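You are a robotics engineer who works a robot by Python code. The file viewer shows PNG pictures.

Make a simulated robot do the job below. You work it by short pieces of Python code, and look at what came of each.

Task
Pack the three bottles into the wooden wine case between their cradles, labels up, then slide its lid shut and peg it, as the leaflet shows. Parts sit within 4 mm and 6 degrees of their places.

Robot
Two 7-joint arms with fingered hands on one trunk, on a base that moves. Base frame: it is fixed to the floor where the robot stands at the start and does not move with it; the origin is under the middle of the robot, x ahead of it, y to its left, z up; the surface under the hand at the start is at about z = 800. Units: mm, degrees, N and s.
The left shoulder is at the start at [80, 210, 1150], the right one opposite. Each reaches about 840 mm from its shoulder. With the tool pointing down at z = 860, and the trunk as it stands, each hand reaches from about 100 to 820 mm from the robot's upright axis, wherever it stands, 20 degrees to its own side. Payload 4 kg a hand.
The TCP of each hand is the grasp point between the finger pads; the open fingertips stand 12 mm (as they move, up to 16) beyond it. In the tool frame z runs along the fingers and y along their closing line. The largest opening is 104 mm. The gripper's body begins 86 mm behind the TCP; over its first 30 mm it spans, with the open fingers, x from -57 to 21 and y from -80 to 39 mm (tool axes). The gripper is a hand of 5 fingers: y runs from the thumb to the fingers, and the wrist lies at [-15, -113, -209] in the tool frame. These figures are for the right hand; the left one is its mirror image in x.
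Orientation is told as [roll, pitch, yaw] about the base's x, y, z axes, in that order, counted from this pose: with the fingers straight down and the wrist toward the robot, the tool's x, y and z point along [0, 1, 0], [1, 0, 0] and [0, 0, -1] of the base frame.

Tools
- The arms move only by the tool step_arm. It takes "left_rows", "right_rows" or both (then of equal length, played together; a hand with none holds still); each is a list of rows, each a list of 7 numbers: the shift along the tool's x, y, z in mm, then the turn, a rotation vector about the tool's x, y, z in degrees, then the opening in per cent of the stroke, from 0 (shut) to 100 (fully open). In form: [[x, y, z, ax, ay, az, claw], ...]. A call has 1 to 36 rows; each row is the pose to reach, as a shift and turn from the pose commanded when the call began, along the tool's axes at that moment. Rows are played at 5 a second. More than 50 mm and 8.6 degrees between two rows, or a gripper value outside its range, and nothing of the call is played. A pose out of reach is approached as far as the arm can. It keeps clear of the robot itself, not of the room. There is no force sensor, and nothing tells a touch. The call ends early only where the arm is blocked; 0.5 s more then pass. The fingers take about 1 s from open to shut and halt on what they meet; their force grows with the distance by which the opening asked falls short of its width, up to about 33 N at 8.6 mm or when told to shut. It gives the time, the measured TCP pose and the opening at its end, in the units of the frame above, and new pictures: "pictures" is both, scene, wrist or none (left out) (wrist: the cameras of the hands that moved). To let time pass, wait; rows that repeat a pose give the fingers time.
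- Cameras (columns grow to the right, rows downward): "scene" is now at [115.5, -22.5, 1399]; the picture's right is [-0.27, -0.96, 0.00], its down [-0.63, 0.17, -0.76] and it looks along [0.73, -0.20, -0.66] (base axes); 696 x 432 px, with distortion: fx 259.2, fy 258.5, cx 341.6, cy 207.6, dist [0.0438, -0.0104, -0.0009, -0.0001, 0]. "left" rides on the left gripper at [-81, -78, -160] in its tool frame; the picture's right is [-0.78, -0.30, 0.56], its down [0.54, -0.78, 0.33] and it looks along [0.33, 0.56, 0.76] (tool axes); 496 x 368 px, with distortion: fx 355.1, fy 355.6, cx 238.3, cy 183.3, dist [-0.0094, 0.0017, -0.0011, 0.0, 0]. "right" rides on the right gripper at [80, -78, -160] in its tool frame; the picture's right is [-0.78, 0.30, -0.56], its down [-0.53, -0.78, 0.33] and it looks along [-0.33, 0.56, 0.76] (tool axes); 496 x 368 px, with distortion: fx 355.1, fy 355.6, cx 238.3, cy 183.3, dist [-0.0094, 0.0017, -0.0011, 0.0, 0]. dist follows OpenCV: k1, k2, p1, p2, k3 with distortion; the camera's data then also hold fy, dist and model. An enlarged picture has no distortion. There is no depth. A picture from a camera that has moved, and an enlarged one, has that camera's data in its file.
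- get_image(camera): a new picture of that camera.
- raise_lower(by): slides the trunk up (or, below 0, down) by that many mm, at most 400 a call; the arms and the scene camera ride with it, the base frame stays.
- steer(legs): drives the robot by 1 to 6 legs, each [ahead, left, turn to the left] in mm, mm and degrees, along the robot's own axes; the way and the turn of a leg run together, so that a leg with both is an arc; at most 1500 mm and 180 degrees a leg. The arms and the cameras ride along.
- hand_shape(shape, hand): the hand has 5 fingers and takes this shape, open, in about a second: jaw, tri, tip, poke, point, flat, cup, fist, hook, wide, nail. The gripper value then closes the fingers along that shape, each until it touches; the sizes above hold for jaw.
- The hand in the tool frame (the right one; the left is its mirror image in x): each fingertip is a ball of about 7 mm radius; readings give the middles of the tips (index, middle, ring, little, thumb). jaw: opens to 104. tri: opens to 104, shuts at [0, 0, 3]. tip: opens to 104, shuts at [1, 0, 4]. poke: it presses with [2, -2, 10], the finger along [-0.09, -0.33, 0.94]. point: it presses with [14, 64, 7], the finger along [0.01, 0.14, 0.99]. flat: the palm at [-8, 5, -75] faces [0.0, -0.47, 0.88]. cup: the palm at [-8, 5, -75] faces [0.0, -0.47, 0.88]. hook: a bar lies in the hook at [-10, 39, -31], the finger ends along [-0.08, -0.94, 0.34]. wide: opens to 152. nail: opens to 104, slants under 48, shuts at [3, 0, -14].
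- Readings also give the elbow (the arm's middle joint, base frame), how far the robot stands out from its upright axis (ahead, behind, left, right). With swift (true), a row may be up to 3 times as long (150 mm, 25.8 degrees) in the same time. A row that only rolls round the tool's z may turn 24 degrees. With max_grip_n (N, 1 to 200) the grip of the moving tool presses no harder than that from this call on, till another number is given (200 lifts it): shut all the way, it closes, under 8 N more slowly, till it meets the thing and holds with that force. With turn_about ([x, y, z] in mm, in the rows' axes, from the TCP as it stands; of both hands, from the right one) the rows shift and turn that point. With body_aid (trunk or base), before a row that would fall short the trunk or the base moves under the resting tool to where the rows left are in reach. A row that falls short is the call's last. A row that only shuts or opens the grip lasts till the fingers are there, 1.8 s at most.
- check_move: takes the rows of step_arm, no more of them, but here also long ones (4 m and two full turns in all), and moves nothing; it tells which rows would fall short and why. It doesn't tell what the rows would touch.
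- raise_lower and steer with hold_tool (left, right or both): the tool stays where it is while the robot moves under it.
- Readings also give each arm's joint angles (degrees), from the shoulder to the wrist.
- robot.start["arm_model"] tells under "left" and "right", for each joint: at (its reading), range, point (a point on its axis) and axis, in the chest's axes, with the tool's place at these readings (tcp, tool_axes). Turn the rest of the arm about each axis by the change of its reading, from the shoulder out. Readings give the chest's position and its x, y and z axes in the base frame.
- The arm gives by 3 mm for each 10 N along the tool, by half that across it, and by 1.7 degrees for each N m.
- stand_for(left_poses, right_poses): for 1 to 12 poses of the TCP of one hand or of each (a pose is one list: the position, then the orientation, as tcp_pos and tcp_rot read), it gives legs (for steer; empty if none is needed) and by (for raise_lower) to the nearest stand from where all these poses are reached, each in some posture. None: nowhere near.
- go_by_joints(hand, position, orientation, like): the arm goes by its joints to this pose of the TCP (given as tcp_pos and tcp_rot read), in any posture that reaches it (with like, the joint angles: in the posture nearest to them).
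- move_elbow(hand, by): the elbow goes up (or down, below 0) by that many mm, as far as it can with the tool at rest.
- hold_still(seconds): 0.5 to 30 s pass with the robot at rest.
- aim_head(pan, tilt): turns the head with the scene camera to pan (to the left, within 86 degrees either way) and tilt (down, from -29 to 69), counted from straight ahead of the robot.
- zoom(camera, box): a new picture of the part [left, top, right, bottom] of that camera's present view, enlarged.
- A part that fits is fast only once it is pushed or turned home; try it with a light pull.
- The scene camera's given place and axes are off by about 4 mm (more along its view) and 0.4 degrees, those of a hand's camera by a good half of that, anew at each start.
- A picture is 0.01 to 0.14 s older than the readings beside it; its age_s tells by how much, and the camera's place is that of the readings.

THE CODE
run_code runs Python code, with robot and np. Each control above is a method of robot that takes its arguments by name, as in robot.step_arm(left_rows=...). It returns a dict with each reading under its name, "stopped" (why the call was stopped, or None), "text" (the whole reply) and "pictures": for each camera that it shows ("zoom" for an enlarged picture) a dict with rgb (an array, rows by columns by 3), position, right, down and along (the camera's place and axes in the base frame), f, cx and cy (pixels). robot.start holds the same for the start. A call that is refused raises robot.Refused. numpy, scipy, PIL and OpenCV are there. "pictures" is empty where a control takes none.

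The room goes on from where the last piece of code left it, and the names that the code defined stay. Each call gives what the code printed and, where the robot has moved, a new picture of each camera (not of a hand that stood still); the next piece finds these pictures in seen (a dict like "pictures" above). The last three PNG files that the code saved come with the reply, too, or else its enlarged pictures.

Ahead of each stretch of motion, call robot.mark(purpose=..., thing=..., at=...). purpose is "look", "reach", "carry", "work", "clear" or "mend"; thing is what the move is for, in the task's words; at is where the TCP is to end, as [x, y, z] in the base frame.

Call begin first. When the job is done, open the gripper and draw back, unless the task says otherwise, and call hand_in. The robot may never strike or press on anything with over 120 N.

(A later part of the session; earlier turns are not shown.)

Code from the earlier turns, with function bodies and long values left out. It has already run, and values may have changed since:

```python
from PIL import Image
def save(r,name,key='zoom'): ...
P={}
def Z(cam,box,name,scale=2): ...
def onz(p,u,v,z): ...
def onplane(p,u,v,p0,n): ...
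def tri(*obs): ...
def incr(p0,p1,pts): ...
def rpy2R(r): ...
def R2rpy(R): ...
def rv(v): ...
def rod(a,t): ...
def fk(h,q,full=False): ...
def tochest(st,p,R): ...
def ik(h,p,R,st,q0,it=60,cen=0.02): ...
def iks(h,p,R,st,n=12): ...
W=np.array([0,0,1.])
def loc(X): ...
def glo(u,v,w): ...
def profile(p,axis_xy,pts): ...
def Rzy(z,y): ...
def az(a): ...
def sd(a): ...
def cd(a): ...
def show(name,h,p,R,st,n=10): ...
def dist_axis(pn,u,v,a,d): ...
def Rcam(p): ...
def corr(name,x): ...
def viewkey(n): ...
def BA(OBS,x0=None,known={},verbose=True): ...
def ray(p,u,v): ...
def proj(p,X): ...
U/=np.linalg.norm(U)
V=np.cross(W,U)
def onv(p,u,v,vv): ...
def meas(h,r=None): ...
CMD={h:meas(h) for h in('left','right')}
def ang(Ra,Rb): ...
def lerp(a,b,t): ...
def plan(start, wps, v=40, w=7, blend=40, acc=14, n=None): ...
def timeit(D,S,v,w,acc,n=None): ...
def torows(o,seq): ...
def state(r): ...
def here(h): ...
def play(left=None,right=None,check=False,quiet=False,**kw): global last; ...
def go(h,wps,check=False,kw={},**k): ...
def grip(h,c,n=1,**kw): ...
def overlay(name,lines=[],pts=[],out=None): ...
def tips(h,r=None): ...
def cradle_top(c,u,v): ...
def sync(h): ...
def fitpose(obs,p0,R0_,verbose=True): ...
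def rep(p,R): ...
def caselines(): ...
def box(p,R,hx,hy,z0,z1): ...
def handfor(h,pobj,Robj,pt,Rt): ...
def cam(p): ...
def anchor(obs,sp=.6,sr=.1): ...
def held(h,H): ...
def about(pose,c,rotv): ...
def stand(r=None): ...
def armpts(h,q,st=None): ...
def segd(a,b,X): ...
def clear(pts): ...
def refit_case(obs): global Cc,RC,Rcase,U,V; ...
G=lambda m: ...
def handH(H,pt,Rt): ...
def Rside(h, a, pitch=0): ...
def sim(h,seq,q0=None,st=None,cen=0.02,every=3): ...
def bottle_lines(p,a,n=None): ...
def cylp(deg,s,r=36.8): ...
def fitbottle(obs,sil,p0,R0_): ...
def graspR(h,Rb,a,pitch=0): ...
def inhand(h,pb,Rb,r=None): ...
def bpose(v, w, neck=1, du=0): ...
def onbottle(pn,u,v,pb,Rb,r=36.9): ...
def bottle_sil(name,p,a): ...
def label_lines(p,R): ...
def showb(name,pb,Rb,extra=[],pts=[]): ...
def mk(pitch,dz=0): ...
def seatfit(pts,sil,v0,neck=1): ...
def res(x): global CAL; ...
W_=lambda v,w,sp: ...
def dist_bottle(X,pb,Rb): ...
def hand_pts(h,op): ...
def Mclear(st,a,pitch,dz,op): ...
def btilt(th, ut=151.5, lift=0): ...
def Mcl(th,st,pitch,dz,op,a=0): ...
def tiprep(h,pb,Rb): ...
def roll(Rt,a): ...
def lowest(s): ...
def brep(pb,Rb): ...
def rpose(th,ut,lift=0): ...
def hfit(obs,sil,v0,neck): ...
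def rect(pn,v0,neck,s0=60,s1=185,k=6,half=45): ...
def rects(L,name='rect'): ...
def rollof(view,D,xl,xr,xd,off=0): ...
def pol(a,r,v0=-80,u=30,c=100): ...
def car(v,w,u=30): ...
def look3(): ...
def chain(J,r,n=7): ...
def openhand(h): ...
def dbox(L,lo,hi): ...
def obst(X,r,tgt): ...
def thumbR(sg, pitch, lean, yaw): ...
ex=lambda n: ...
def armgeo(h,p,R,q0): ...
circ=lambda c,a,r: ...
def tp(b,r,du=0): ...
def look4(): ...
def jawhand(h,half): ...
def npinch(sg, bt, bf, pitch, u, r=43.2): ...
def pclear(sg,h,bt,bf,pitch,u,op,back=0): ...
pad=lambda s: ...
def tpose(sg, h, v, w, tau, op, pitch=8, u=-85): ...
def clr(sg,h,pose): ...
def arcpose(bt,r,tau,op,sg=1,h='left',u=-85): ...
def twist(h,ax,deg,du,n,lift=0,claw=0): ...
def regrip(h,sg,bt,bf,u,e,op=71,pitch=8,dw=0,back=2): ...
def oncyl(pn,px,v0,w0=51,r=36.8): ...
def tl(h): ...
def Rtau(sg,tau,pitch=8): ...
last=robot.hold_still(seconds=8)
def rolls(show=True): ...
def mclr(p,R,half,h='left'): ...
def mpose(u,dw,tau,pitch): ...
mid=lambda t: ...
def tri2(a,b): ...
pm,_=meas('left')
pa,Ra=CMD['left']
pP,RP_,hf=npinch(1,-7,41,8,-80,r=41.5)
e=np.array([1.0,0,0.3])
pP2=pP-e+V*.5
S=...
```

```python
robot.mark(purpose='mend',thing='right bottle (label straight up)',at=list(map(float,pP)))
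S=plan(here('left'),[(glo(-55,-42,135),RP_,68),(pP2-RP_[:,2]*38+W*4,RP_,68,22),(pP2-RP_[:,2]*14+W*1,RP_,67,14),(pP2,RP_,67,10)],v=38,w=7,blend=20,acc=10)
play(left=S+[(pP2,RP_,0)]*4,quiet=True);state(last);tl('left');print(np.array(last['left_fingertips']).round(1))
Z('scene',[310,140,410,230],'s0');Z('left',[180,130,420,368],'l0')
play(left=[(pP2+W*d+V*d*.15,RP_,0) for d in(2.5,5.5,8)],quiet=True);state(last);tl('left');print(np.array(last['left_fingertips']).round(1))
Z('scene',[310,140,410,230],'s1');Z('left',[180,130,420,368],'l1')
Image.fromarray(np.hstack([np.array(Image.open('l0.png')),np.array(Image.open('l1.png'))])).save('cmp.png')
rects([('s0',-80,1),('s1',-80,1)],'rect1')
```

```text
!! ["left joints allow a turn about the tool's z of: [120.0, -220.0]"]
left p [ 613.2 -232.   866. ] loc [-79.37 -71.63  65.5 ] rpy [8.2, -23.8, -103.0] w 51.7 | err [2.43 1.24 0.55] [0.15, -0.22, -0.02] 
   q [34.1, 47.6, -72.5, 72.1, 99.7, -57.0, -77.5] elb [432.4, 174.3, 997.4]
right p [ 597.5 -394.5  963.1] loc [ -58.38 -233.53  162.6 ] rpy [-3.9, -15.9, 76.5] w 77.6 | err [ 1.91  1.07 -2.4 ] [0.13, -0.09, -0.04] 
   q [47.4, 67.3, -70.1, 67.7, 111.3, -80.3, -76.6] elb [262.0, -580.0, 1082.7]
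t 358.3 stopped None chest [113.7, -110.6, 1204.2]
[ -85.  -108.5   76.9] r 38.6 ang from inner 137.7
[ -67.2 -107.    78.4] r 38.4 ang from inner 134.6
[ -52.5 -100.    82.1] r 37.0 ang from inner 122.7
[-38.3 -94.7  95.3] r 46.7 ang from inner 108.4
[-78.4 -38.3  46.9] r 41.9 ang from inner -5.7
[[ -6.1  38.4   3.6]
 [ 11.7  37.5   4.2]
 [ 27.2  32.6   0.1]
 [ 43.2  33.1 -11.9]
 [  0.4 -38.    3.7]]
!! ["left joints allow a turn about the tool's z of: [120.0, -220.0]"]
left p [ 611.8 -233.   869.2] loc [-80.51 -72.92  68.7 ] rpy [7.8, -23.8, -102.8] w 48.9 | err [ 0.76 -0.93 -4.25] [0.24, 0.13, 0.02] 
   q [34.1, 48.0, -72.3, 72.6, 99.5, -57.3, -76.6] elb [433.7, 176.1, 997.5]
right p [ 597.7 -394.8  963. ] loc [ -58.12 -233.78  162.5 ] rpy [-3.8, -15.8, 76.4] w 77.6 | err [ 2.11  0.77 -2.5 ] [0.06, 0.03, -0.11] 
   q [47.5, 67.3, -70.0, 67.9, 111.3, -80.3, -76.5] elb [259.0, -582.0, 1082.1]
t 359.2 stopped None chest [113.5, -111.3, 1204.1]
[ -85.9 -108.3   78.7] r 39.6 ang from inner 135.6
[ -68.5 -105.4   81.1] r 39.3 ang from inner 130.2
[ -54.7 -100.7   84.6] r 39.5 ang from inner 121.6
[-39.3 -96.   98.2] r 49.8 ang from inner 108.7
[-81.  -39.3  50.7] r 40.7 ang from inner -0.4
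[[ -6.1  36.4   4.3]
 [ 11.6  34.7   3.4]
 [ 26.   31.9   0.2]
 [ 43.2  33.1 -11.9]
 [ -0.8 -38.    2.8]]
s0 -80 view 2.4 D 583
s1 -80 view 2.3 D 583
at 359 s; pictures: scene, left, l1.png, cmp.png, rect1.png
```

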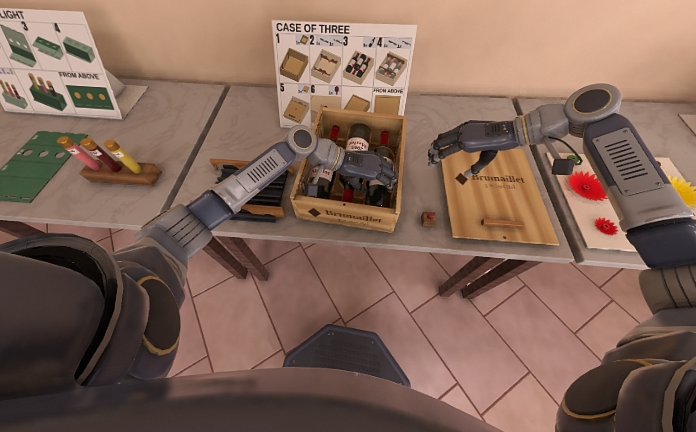

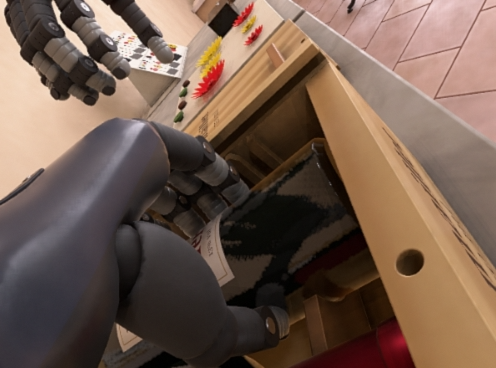

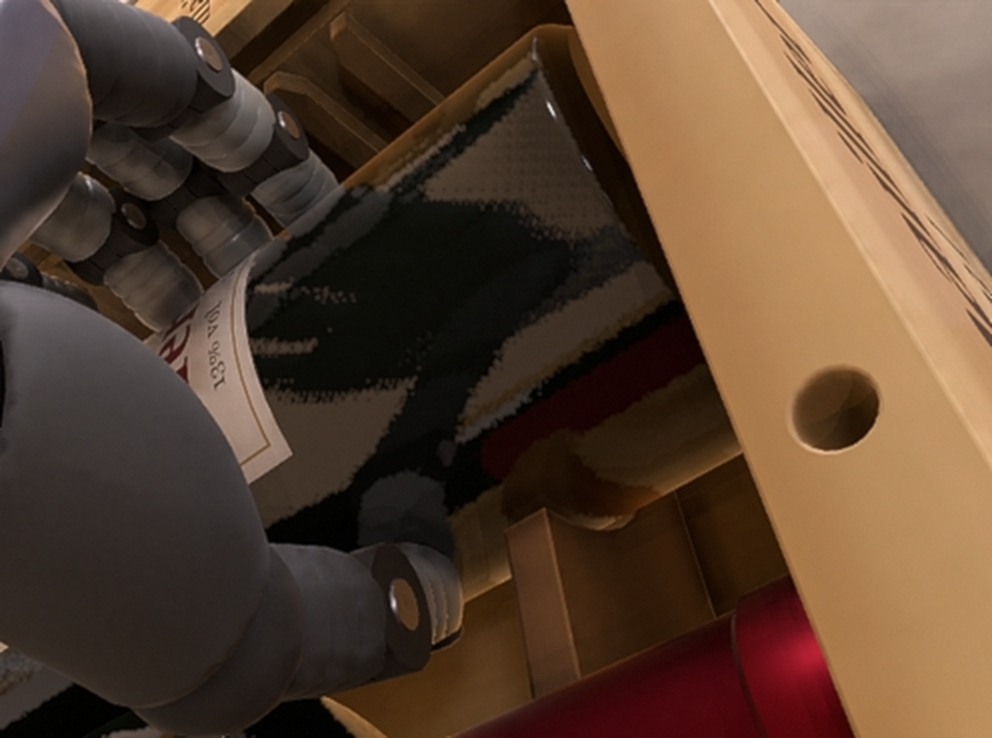

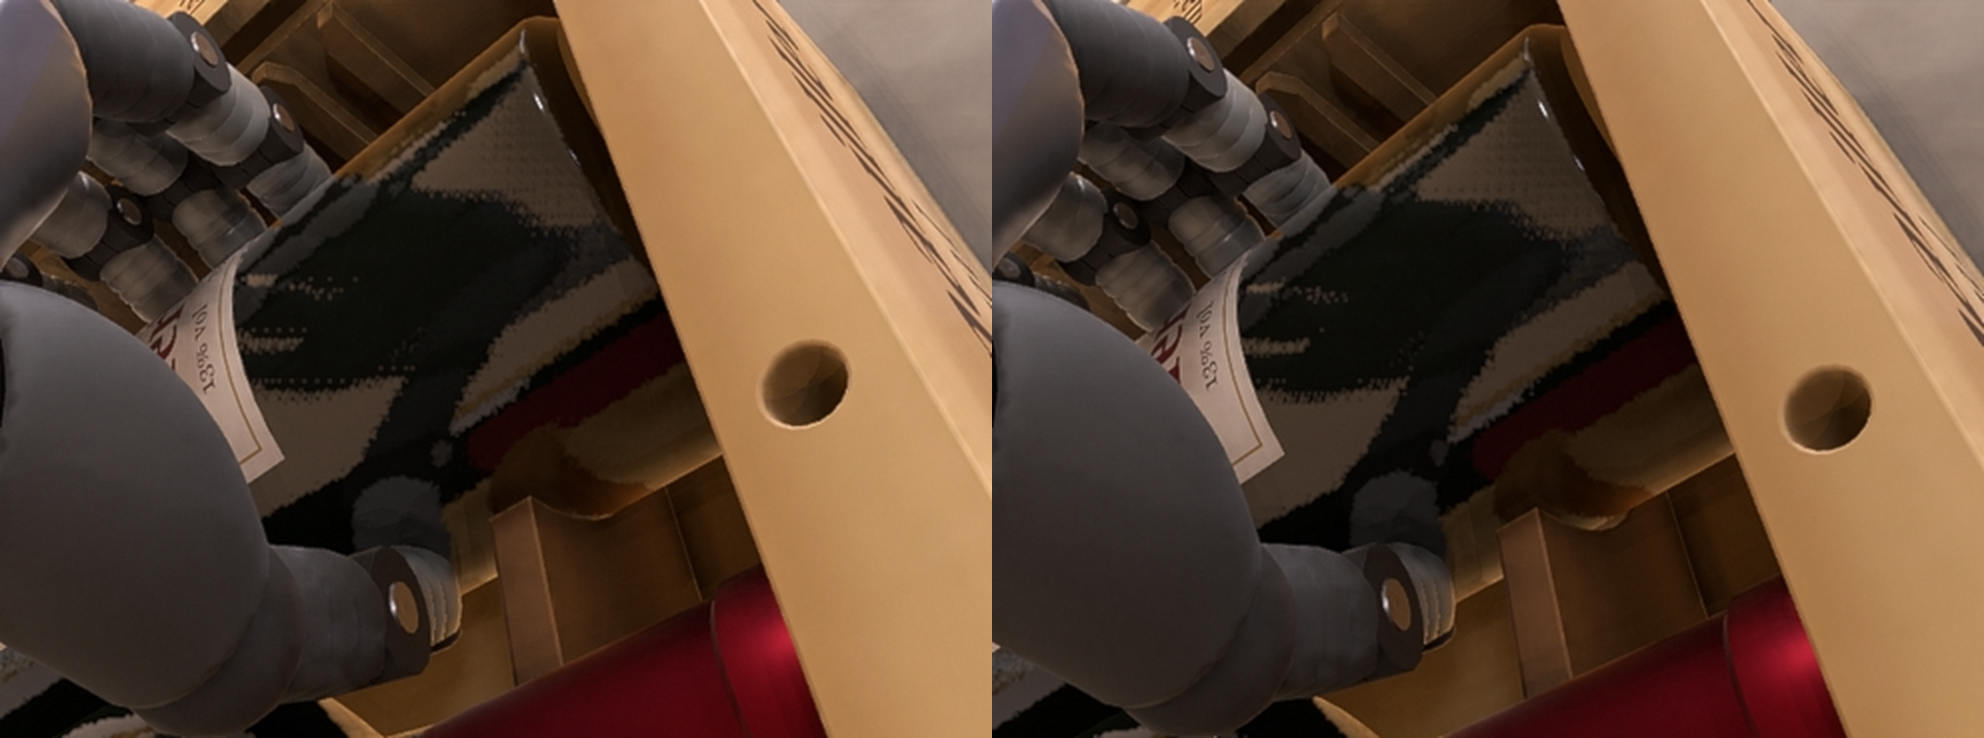

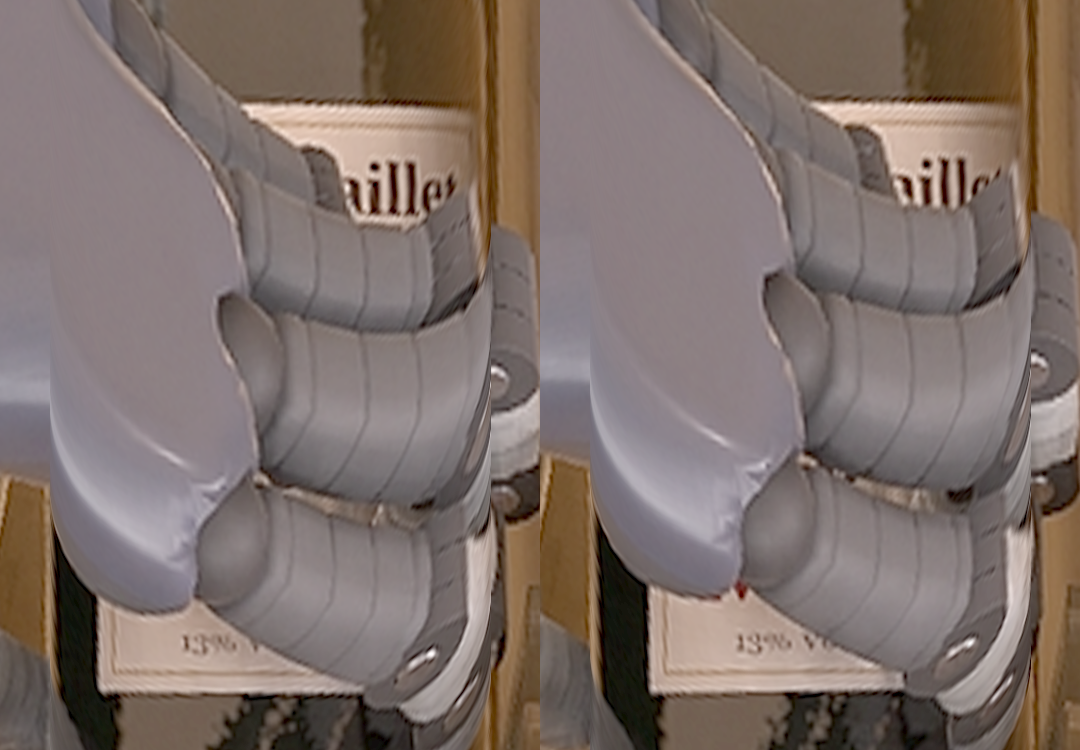

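```python
RP_=Rtau(1,25.5);pP2=glo(-80.5,-73.2,60.6)-np.array([1.5,0.8,0.3])
print(clr(1,'left',(glo(-80.5,-73.2,60.6),RP_,68)))
a=here('left');a=(a[0]-W*4,a[1],68);b=(pP2,RP_,69)
play(left=[(a[0],a[1],0),a,a,lerp(a,b,.6),b,b]+[(pP2,RP_,0)]*4,quiet=True);state(last);tl('left');print(np.array(last['left_fingertips']).round(1))
Z('scene',[310,140,410,230],'s0');Z('left',[180,130,420,368],'l0')
play(left=[(pP2+W*d+V*d*.4,RP_,0) for d in(2.5,5.5,8.5)],quiet=True);state(last);tl('left');print(np.array(last['left_fingertips']).round(1))
Z('scene',[310,140,410,230],'s1');Z('left',[180,130,420,368],'l1')
Image.fromarray(np.hstack([np.array(Image.open('l0.png')),np.array(Image.open('l1.png'))])).save('cmp.png')
rects([('s0',-80,1),('s1',-80,1)],'rect1')
```

```text
{'M': 2.1, 'wall': 1.2, 'thumbR': 1.4, 'fingR': -2.9, 'crad': 9, 'other': 45}
!! ["left joints allow a turn about the tool's z of: [120.0, -220.0]"]
left p [ 612.5 -233.5  862. ] loc [-79.71 -73.25  61.5 ] rpy [8.3, -25.4, -103.1] w 54.3 | err [2.25 0.58 1.2 ] [0.04, -0.29, -0.07] 
   q [33.7, 46.2, -71.3, 70.8, 100.7, -57.4, -80.2] elb [426.5, 170.9, 988.9]
right p [ 597.3 -394.3  963.2] loc [ -58.62 -233.38  162.7 ] rpy [-3.9, -15.8, 76.4] w 77.6 | err [ 1.71  1.27 -2.3 ] [0.04, -0.06, -0.14] 
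   q [47.4, 67.3, -70.1, 67.7, 111.3, -80.3, -76.6] elb [261.3, -579.4, 1082.4]
t 362.5 stopped None chest [114.4, -110.3, 1203.3]
[ -83.9 -110.9   74.2] r 38.7 ang from inner 143.2
[ -67.3 -109.3   76.1] r 38.6 ang from inner 139.5
[ -52.5 -104.6   80.8] r 38.7 ang from inner 129.5
[-39.5 -98.2  92.3] r 45.1 ang from inner 113.7
[-79.2 -39.8  42. ] r 41.2 ang from inner -12.6
[[ -4.7  39.5   4.1]
 [ 12.1  38.8   4.1]
 [ 27.6  36.5  -0.1]
 [ 42.4  35.6 -11.2]
 [ -0.1 -38.6   3.3]]
!! ["left joints allow a turn about the tool's z of: [120.0, -220.0]"]
left p [ 610.6 -233.1  864.5] loc [-81.66 -73.28  64.  ] rpy [8.2, -25.1, -103.2] w 51.8 | err [-0.4  -2.34 -4.8 ] [0.35, -0.27, -0.21] 
   q [34.7, 47.0, -72.4, 71.9, 101.2, -57.3, -79.3] elb [426.5, 173.1, 996.7]
right p [ 597.8 -397.   962. ] loc [ -57.53 -235.9   161.5 ] rpy [-3.8, -15.9, 76.4] w 77.6 | err [ 2.21 -1.43 -3.5 ] [0.16, 0.01, -0.11] 
   q [47.5, 67.4, -70.0, 67.9, 111.3, -80.3, -76.5] elb [262.8, -583.4, 1081.1]
t 363.3 stopped None chest [114.4, -111.6, 1203.8]
[ -86.8 -110.5   76.6] r 39.8 ang from inner 140.1
[ -69.9 -108.3   78.6] r 39.6 ang from inner 135.7
[ -54.4 -104.1   82.5] r 39.6 ang from inner 127.4
[-41.4 -98.5  94.6] r 47.4 ang from inner 112.9
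[-80.7 -40.5  46. ] r 39.8 ang from inner -7.2
[[ -5.5  39.1   3.7]
 [ 11.6  37.9   3.3]
 [ 27.7  35.6   0.2]
 [ 42.4  35.6 -11.2]
 [  0.4 -37.3   2.5]]
s0 -80 view 2.4 D 583
s1 -80 view 2.3 D 583
at 363 s; pictures: scene, left, l1.png, cmp.png, rect1.png
```

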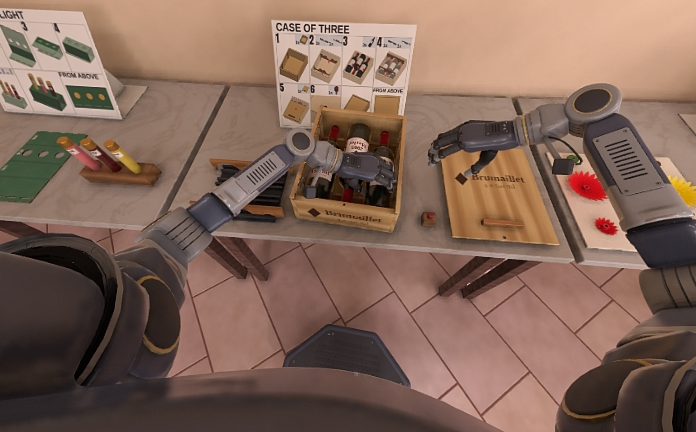

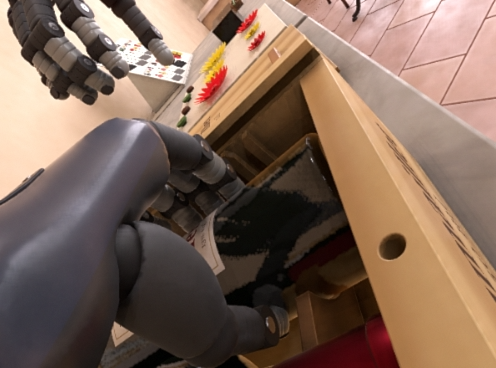

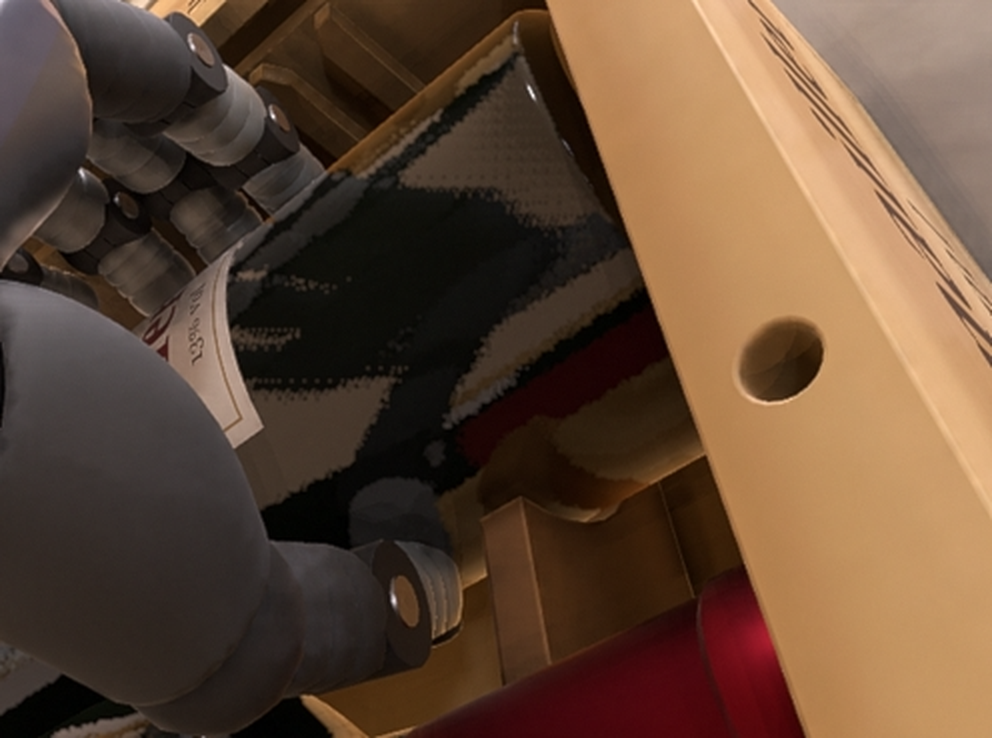

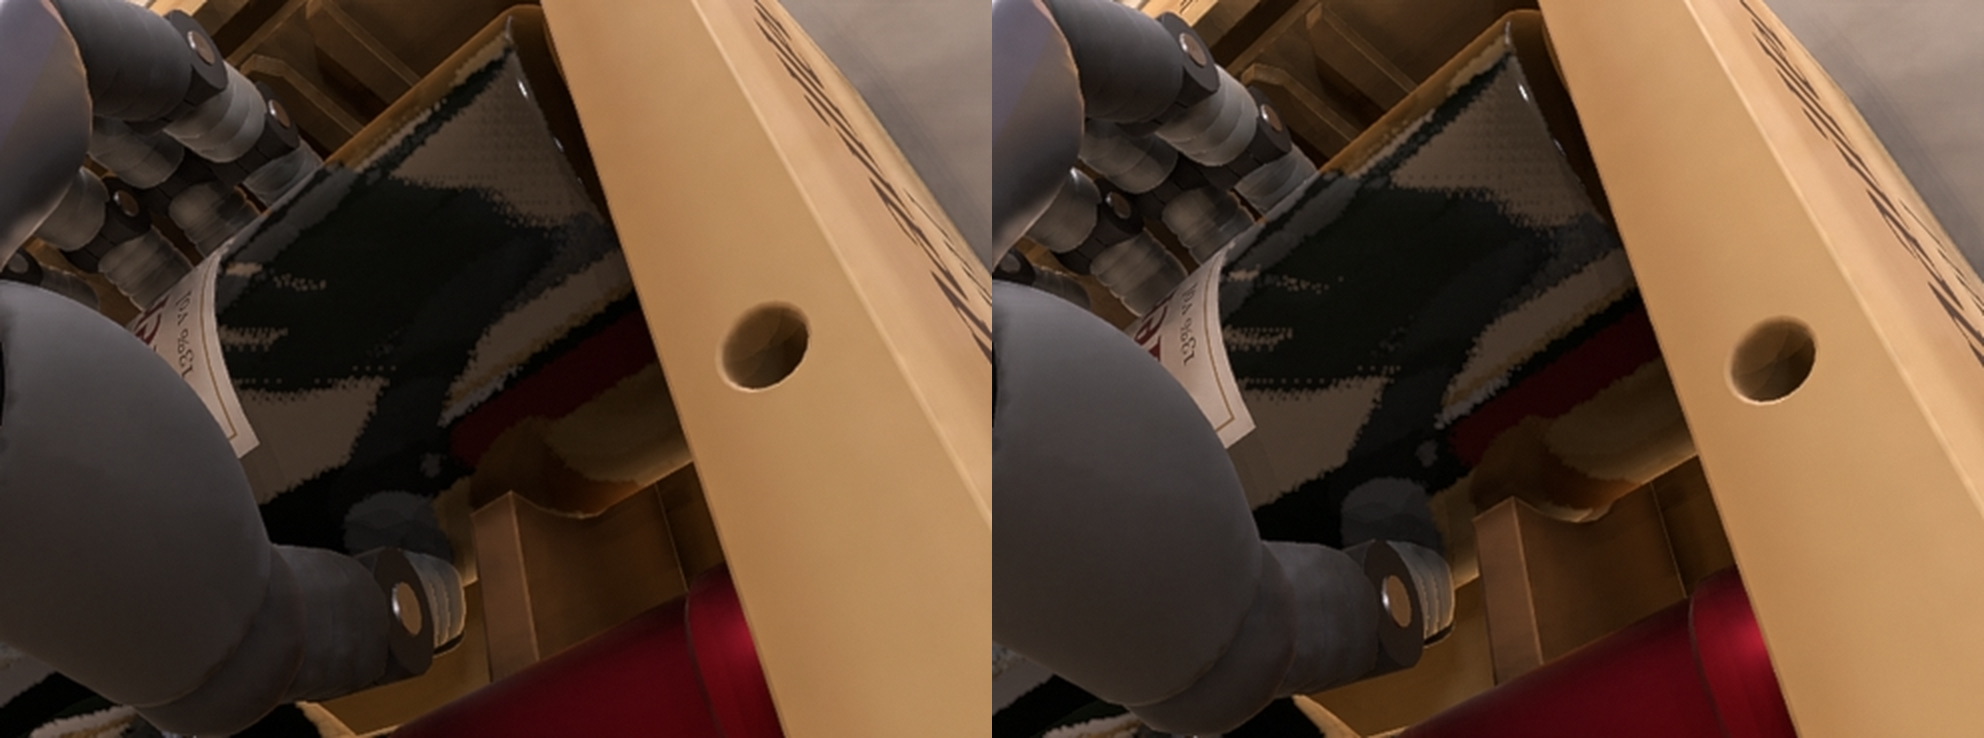

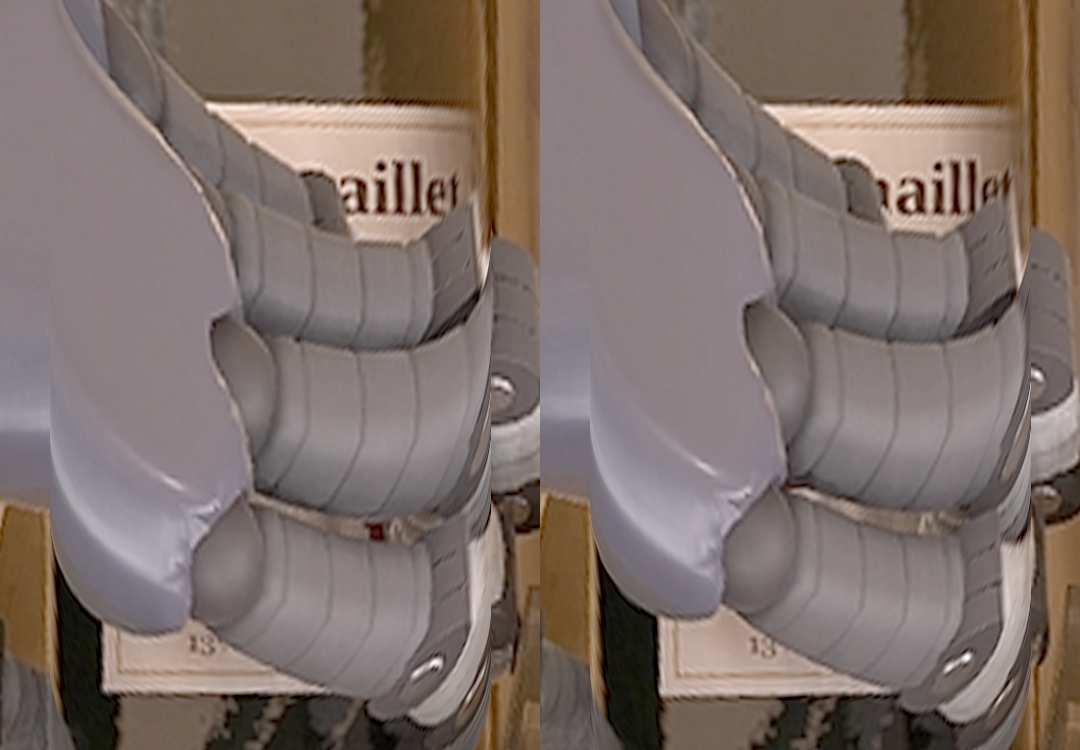

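```python
pa,Ra=CMD['left'];rows=[]
for dv,t in((1.5,1),(3,2.5),(3.5,4)):
    p,R=about((pa,Ra),glo(0,-78,56),-U*t);rows.append((p+V*dv,R,0))
play(left=rows,quiet=True);state(last);tl('left');print(np.array(last['left_fingertips']).round(1))
P['s0']=P['s1'];Image.open('l1.png').save('l0.png')
Z('scene',[310,140,410,230],'s1');Z('left',[180,130,420,368],'l1')
Image.fromarray(np.hstack([np.array(Image.open('l0.png')),np.array(Image.open('l1.png'))])).save('cmp.png')
rects([('s0',-80,1),('s1',-80,1)],'rect1')
```

```text
!! ["left joints allow a turn about the tool's z of: [110.0, -220.0]"]
left p [ 611.3 -227.8  866.5] loc [-82.16 -67.96  66.  ] rpy [8.1, -29.4, -103.1] w 50.4 | err [-0.68 -1.3  -2.27] [0.08, -0.11, -0.15] 
   q [35.8, 44.4, -70.2, 70.4, 104.5, -59.1, -84.3] elb [416.5, 173.6, 983.1]
right p [ 597.4 -397.2  962. ] loc [ -57.88 -236.19  161.5 ] rpy [-3.8, -15.9, 76.4] w 77.6 | err [ 1.81 -1.63 -3.5 ] [0.16, 0.01, -0.11] 
   q [47.5, 67.3, -70.0, 67.9, 111.3, -80.3, -76.5] elb [262.8, -583.4, 1081.1]
t 364.4 stopped None chest [114.0, -111.9, 1204.0]
[ -86.2 -102.9   80.8] r 37.6 ang from inner 127.6
[ -70.  -101.4   82.5] r 38.1 ang from inner 124.1
[-56.1 -96.7  86.5] r 39.2 ang from inner 115.1
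[-41.8 -90.7  98.3] r 48.5 ang from inner 102.8
[-81.4 -38.1  45.9] r 42.2 ang from inner -6.9
[[ -4.5  37.7   3.7]
 [ 11.9  37.2   3.7]
 [ 26.4  35.   -0.1]
 [ 42.4  35.6 -11.2]
 [  0.2 -35.9   2.9]]
s0 -80 view 2.3 D 583
s1 -80 view 2.2 D 583
at 364 s; pictures: scene, left, l1.png, cmp.png, rect1.png
```

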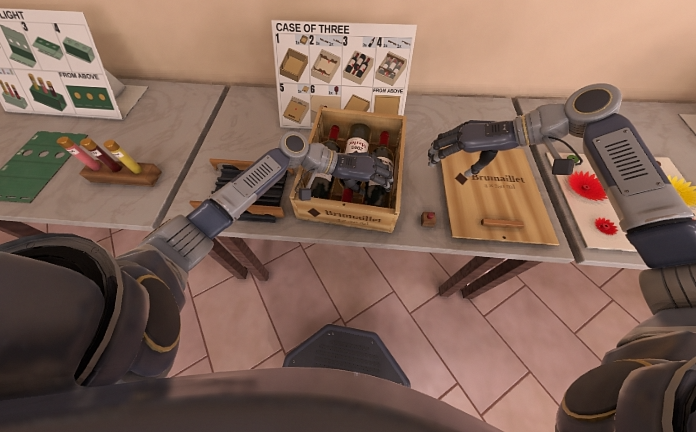

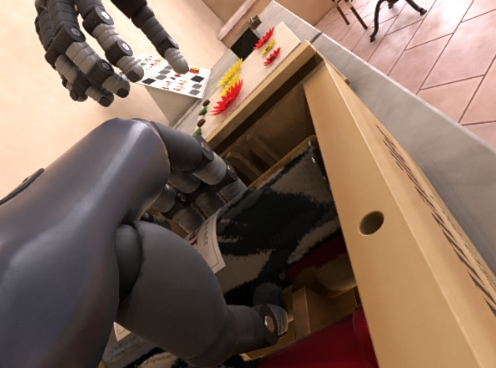

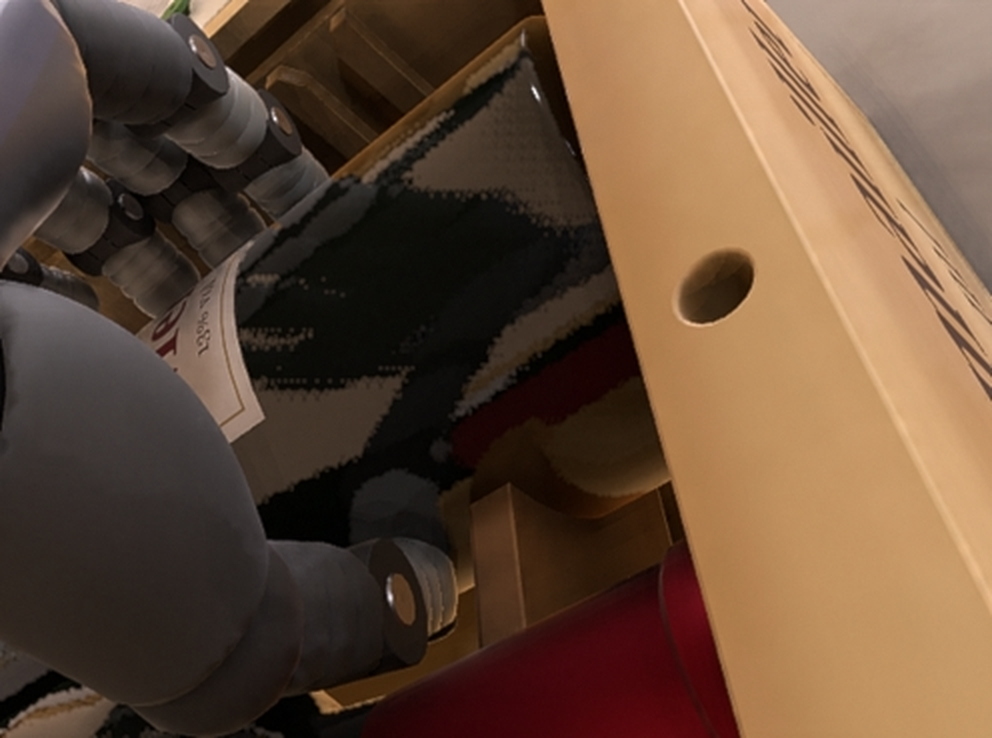

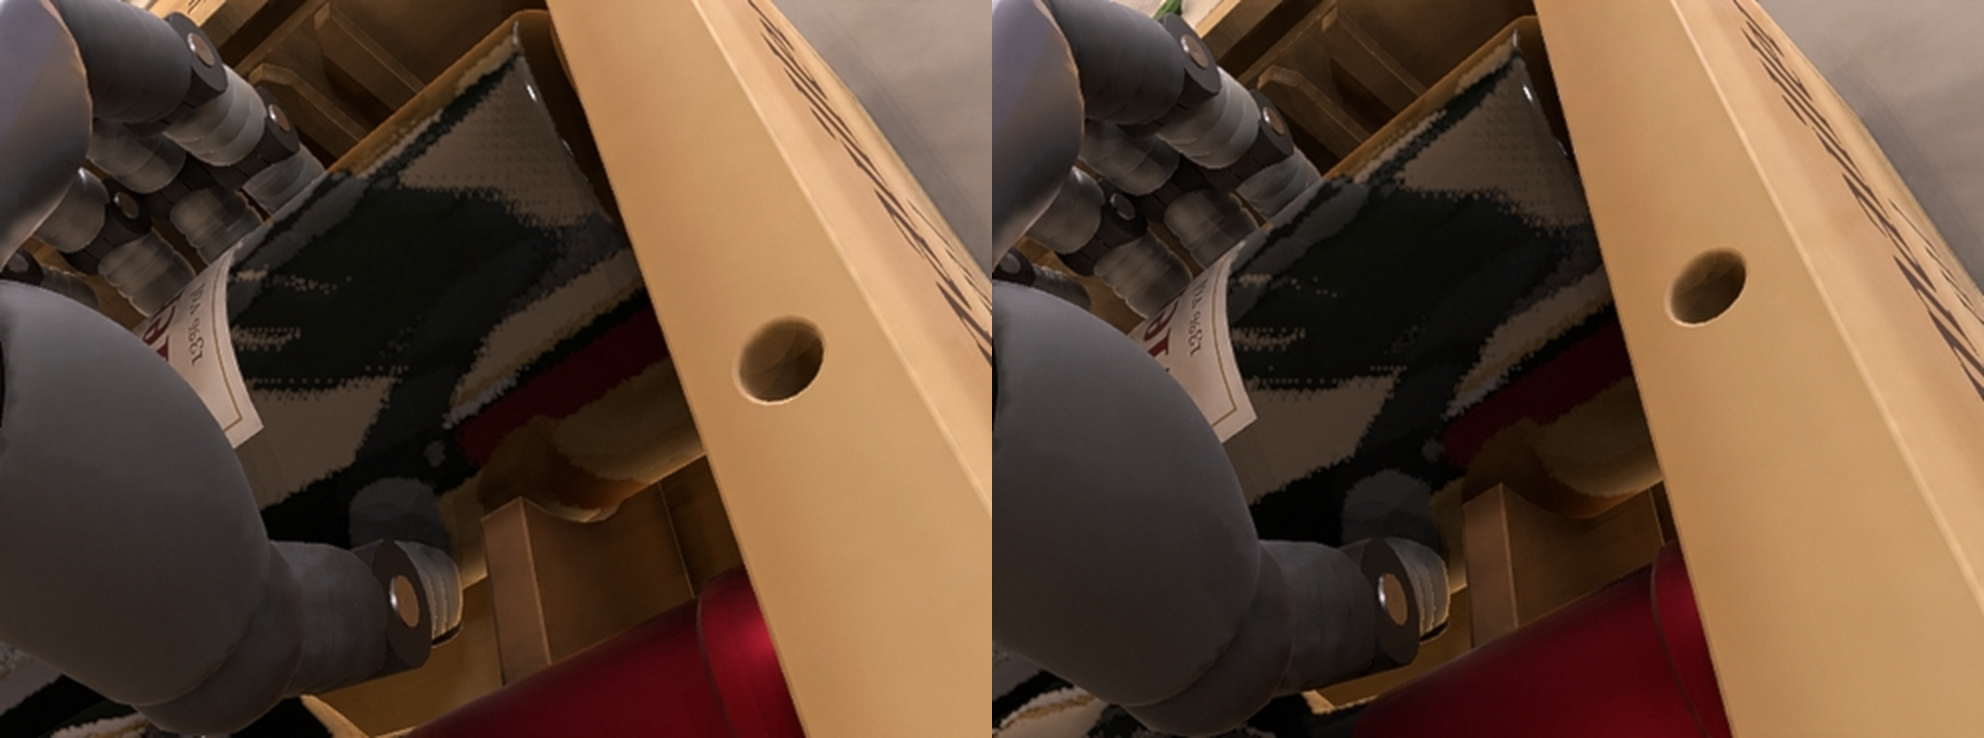

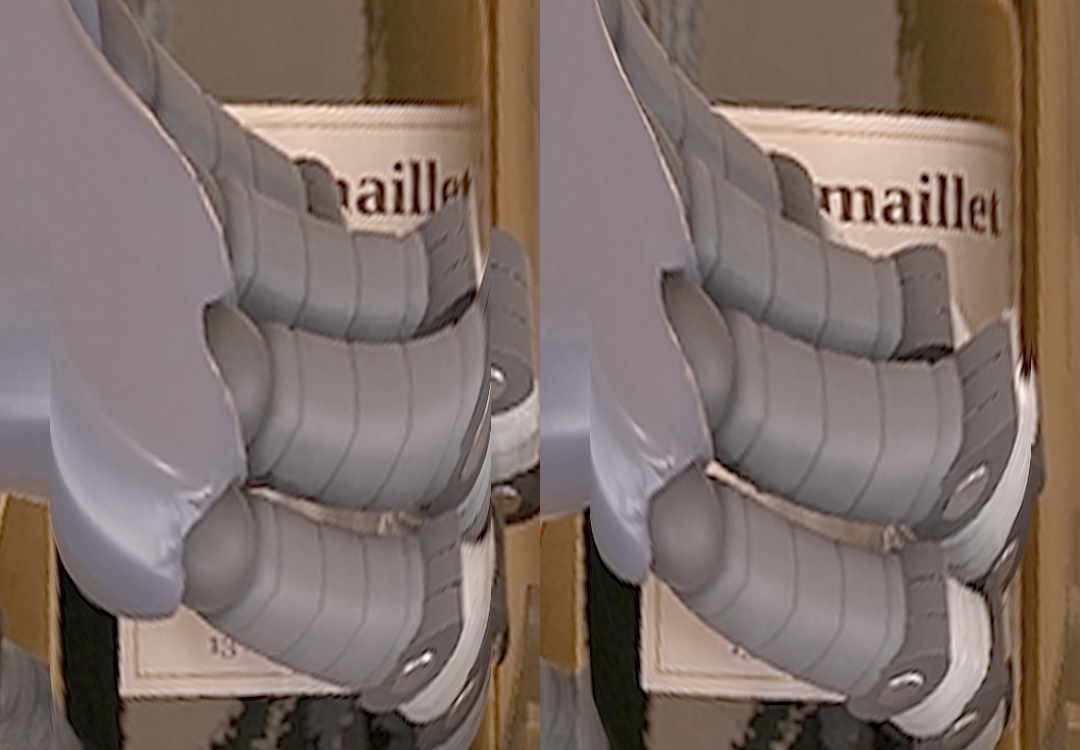

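```python
RP_=Rtau(1,24.5);pP2=glo(-80,-72.5,60)-np.array([1.5,0.0,0.8])
a=here('left');a=(a[0]-W*2.5,a[1],68);b=(pP2,RP_,68)
play(left=[a,a,lerp(a,b,.4),lerp(a,b,.8),b,b]+[(pP2,RP_,0)]*4,quiet=True);state(last);tl('left');print(np.array(last['left_fingertips']).round(1))
Z('scene',[310,140,410,230],'s0');Z('left',[180,130,420,368],'l0')
play(left=[(pP2+V*1.5,RP_,0),(pP2+V*3+W*1,RP_,0),(pP2+V*4.5+W*3,RP_,0)],quiet=True);state(last);tl('left');print(np.array(last['left_fingertips']).round(1))
def cmp():
    Z('scene',[310,140,410,230],'s1');Z('left',[180,130,420,368],'l1')
    Image.fromarray(np.hstack([np.array(Image.open('l0.png')),np.array(Image.open('l1.png'))])).save('cmp.png')
    rects([('s0',-80,1),('s1',-80,1)],'rect1');P['s0']=P['s1'];Image.open('l1.png').save('l0.png')
cmp()
```

```text
!! ["left joints allow a turn about the tool's z of: [120.0, -220.0]"]
left p [ 611.2 -232.4  860.9] loc [-81.23 -72.47  60.4 ] rpy [7.9, -24.8, -102.5] w 53.9 | err [0.31 0.31 1.2 ] [-0.27, 0.15, 0.36] 
   q [34.2, 46.6, -72.0, 71.4, 100.3, -57.1, -79.0] elb [427.6, 172.9, 990.8]
right p [ 597.6 -394.5  963.2] loc [ -58.28 -233.51  162.7 ] rpy [-3.9, -15.9, 76.4] w 77.6 | err [ 2.01  1.07 -2.3 ] [0.13, -0.09, -0.14] 
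   q [47.4, 67.3, -70.0, 67.7, 111.3, -80.3, -76.6] elb [263.1, -579.5, 1080.2]
t 367.3 stopped None chest [113.3, -111.5, 1202.5]
[ -86.8 -111.4   73.8] r 38.8 ang from inner 144.0
[ -69.5 -108.9   74.8] r 37.5 ang from inner 140.5
[ -54.6 -104.6   79.6] r 37.7 ang from inner 130.7
[-41.3 -97.1  91.1] r 43.6 ang from inner 113.1
[-80.9 -41.1  42.8] r 39.8 ang from inner -12.0
[[ -6.4  40.9   3.3]
 [ 11.1  39.2   3.8]
 [ 26.7  37.4  -0.2]
 [ 41.8  35.5 -11.8]
 [  0.2 -35.9   2.9]]
!! ["left joints allow a turn about the tool's z of: [120.0, -220.0]"]
left p [ 611.3 -230.5  862.5] loc [-81.55 -70.59  62.  ] rpy [7.9, -24.5, -102.8] w 53.7 | err [-0.59 -2.18 -0.2 ] [0.02, 0.09, 0.06] 
   q [34.7, 46.6, -72.0, 71.7, 100.2, -57.6, -79.0] elb [424.0, 173.4, 992.5]
right p [ 597.2 -396.8  963. ] loc [ -58.16 -235.84  162.5 ] rpy [-3.8, -15.8, 76.5] w 77.6 | err [ 1.61 -1.23 -2.5 ] [0.06, 0.03, -0.01] 
   q [47.5, 67.4, -70.0, 67.8, 111.3, -80.3, -76.5] elb [262.6, -579.8, 1083.4]
t 368.5 stopped None chest [113.8, -112.6, 1203.4]
[ -87.4 -109.5   75.2] r 38.2 ang from inner 140.7
[ -70.  -107.2   76.2] r 37.1 ang from inner 137.1
[ -55.1 -103.    81. ] r 37.8 ang from inner 127.4
[-41.7 -95.6  92.6] r 44.4 ang from inner 110.6
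[-81.6 -39.7  44.2] r 40.9 ang from inner -9.6
[[ -6.4  40.9   3.3]
 [ 11.1  39.2   3.8]
 [ 26.7  37.4  -0.2]
 [ 41.8  35.5 -11.8]
 [ -0.5 -35.5   3.4]]
s0 -80 view 2.3 D 583
s1 -80 view 2.2 D 583
at 368 s; pictures: scene, left, cmp.png, rect1.png, l0.png
```

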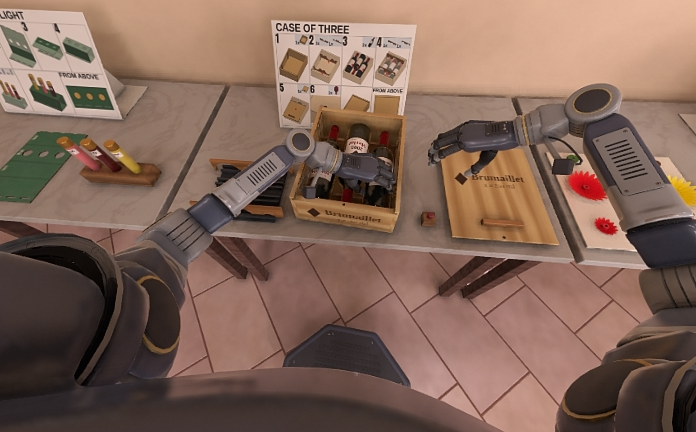

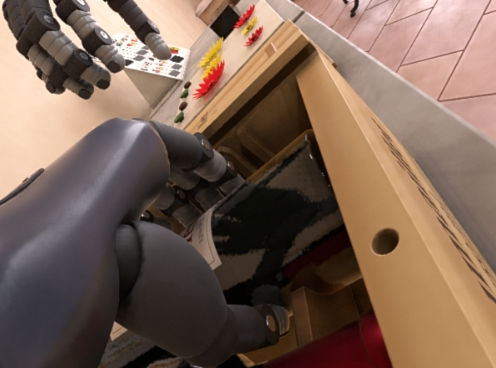

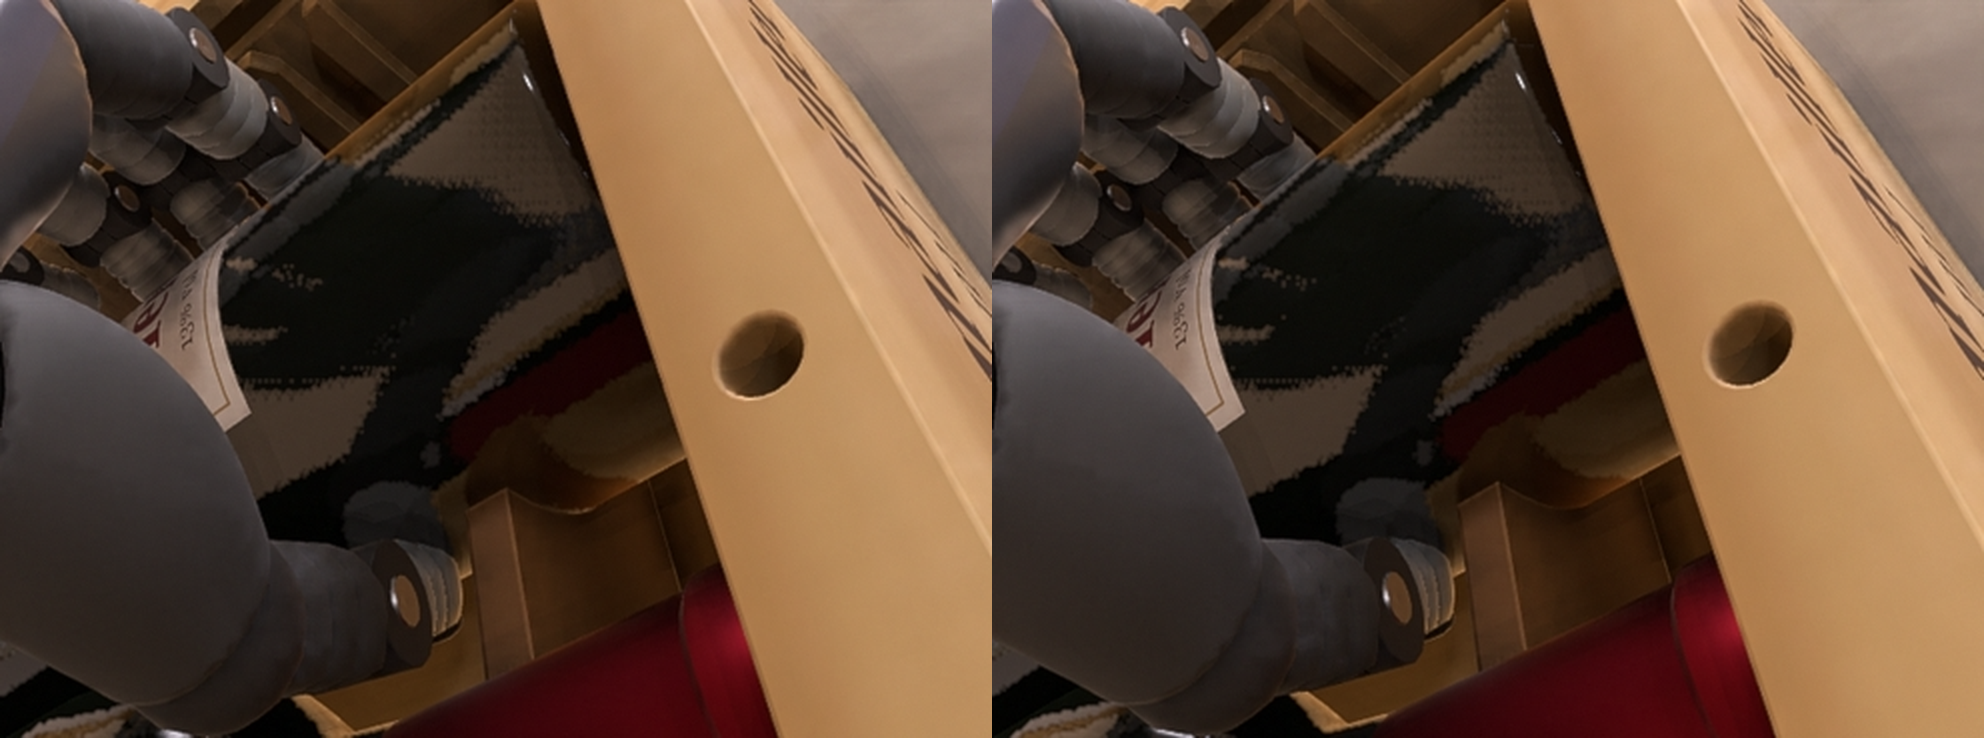

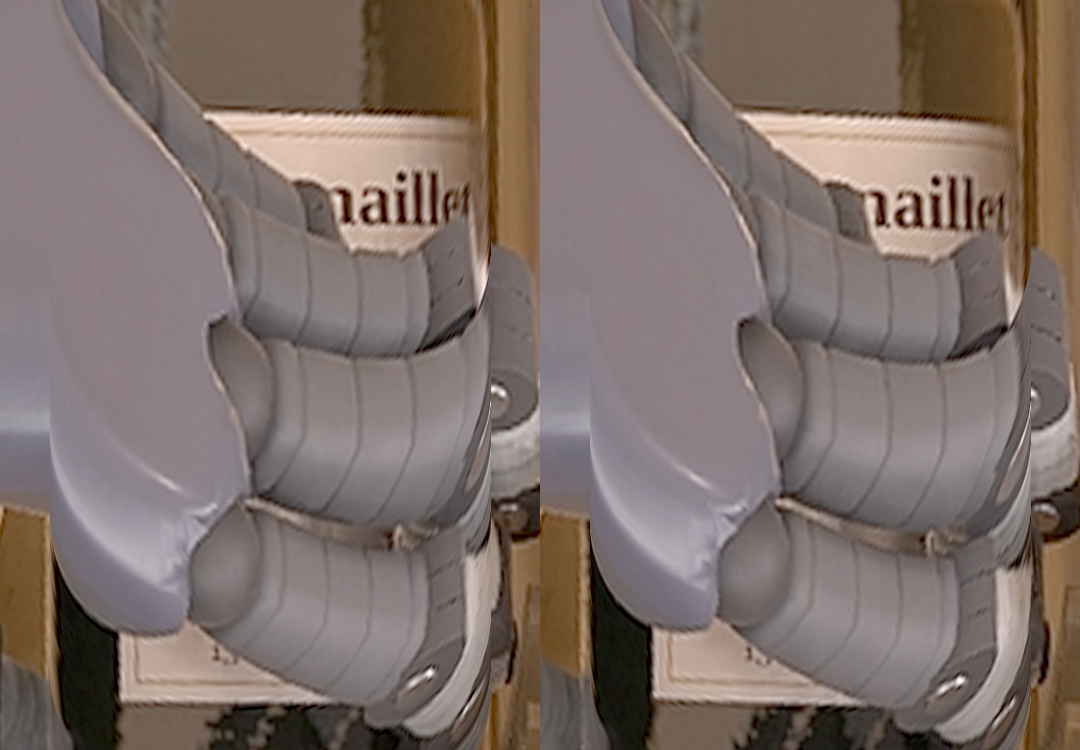

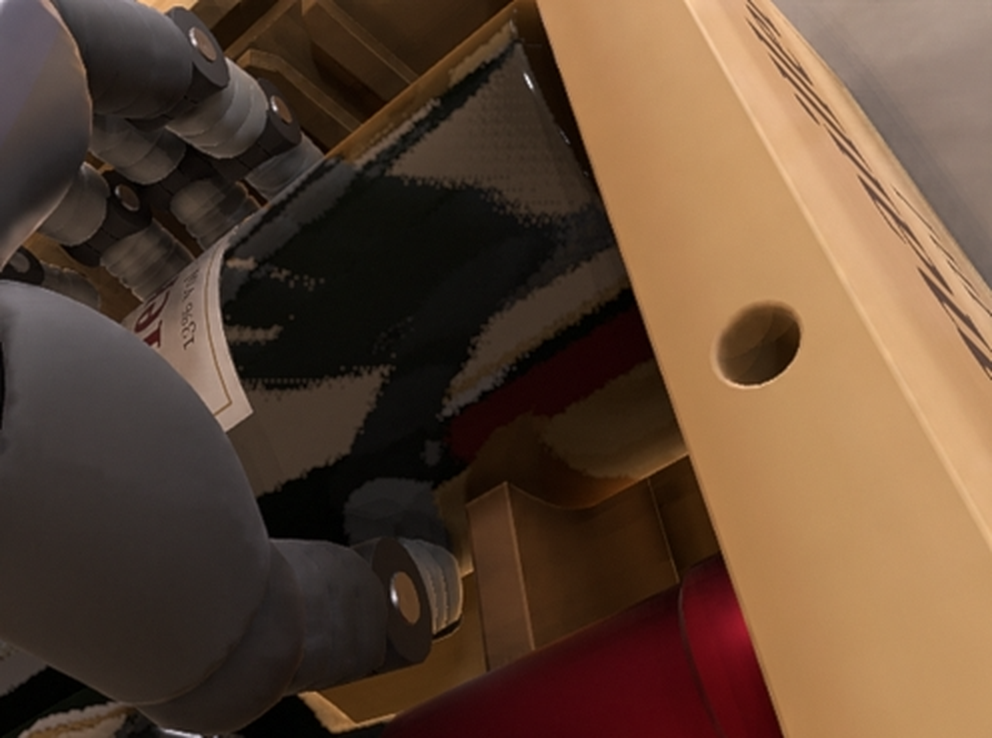

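```python
rows=twist('left',glo(0,-75.5,52),-5,0,3,lift=3)
play(left=rows,quiet=True);state(last);tl('left');print(np.array(last['left_fingertips']).round(1));cmp()
```

```text
!! ["left joints allow a turn about the tool's z of: [110.0, -230.0]"]
left p [ 612.8 -229.2  861.9] loc [-80.38 -68.99  61.4 ] rpy [8.2, -29.2, -103.2] w 53.0 | err [ 0.71 -1.72 -3.14] [0.25, -0.24, -0.2] 
   q [35.6, 44.6, -70.7, 69.8, 104.9, -58.7, -84.9] elb [417.2, 174.9, 984.3]
right p [ 599.  -394.4  963.2] loc [ -56.94 -233.1   162.7 ] rpy [-3.8, -15.8, 76.5] w 77.6 | err [ 3.41  1.17 -2.3 ] [0.06, 0.03, -0.01] 
   q [47.5, 67.4, -70.0, 67.9, 111.3, -80.3, -76.5] elb [262.6, -579.8, 1083.4]
t 369.4 stopped None chest [113.7, -112.1, 1203.3]
[ -86.3 -105.5   76.4] r 36.0 ang from inner 135.2
[ -69.  -104.3   78.6] r 36.8 ang from inner 131.4
[-54.2 -99.1  82. ] r 36.4 ang from inner 121.6
[-40.8 -91.6  94.1] r 44.6 ang from inner 105.0
[-80.2 -39.7  41.1] r 41.5 ang from inner -13.8
[[ -6.4  39.2   3.9]
 [ 11.1  39.2   3.8]
 [ 26.6  36.2   0.4]
 [ 41.8  35.5 -11.8]
 [ -0.5 -35.5   3.4]]
s0 -80 view 2.2 D 583
s1 -80 view 2.2 D 583
at 369 s; pictures: scene, left, cmp.png, rect1.png, l0.png
```

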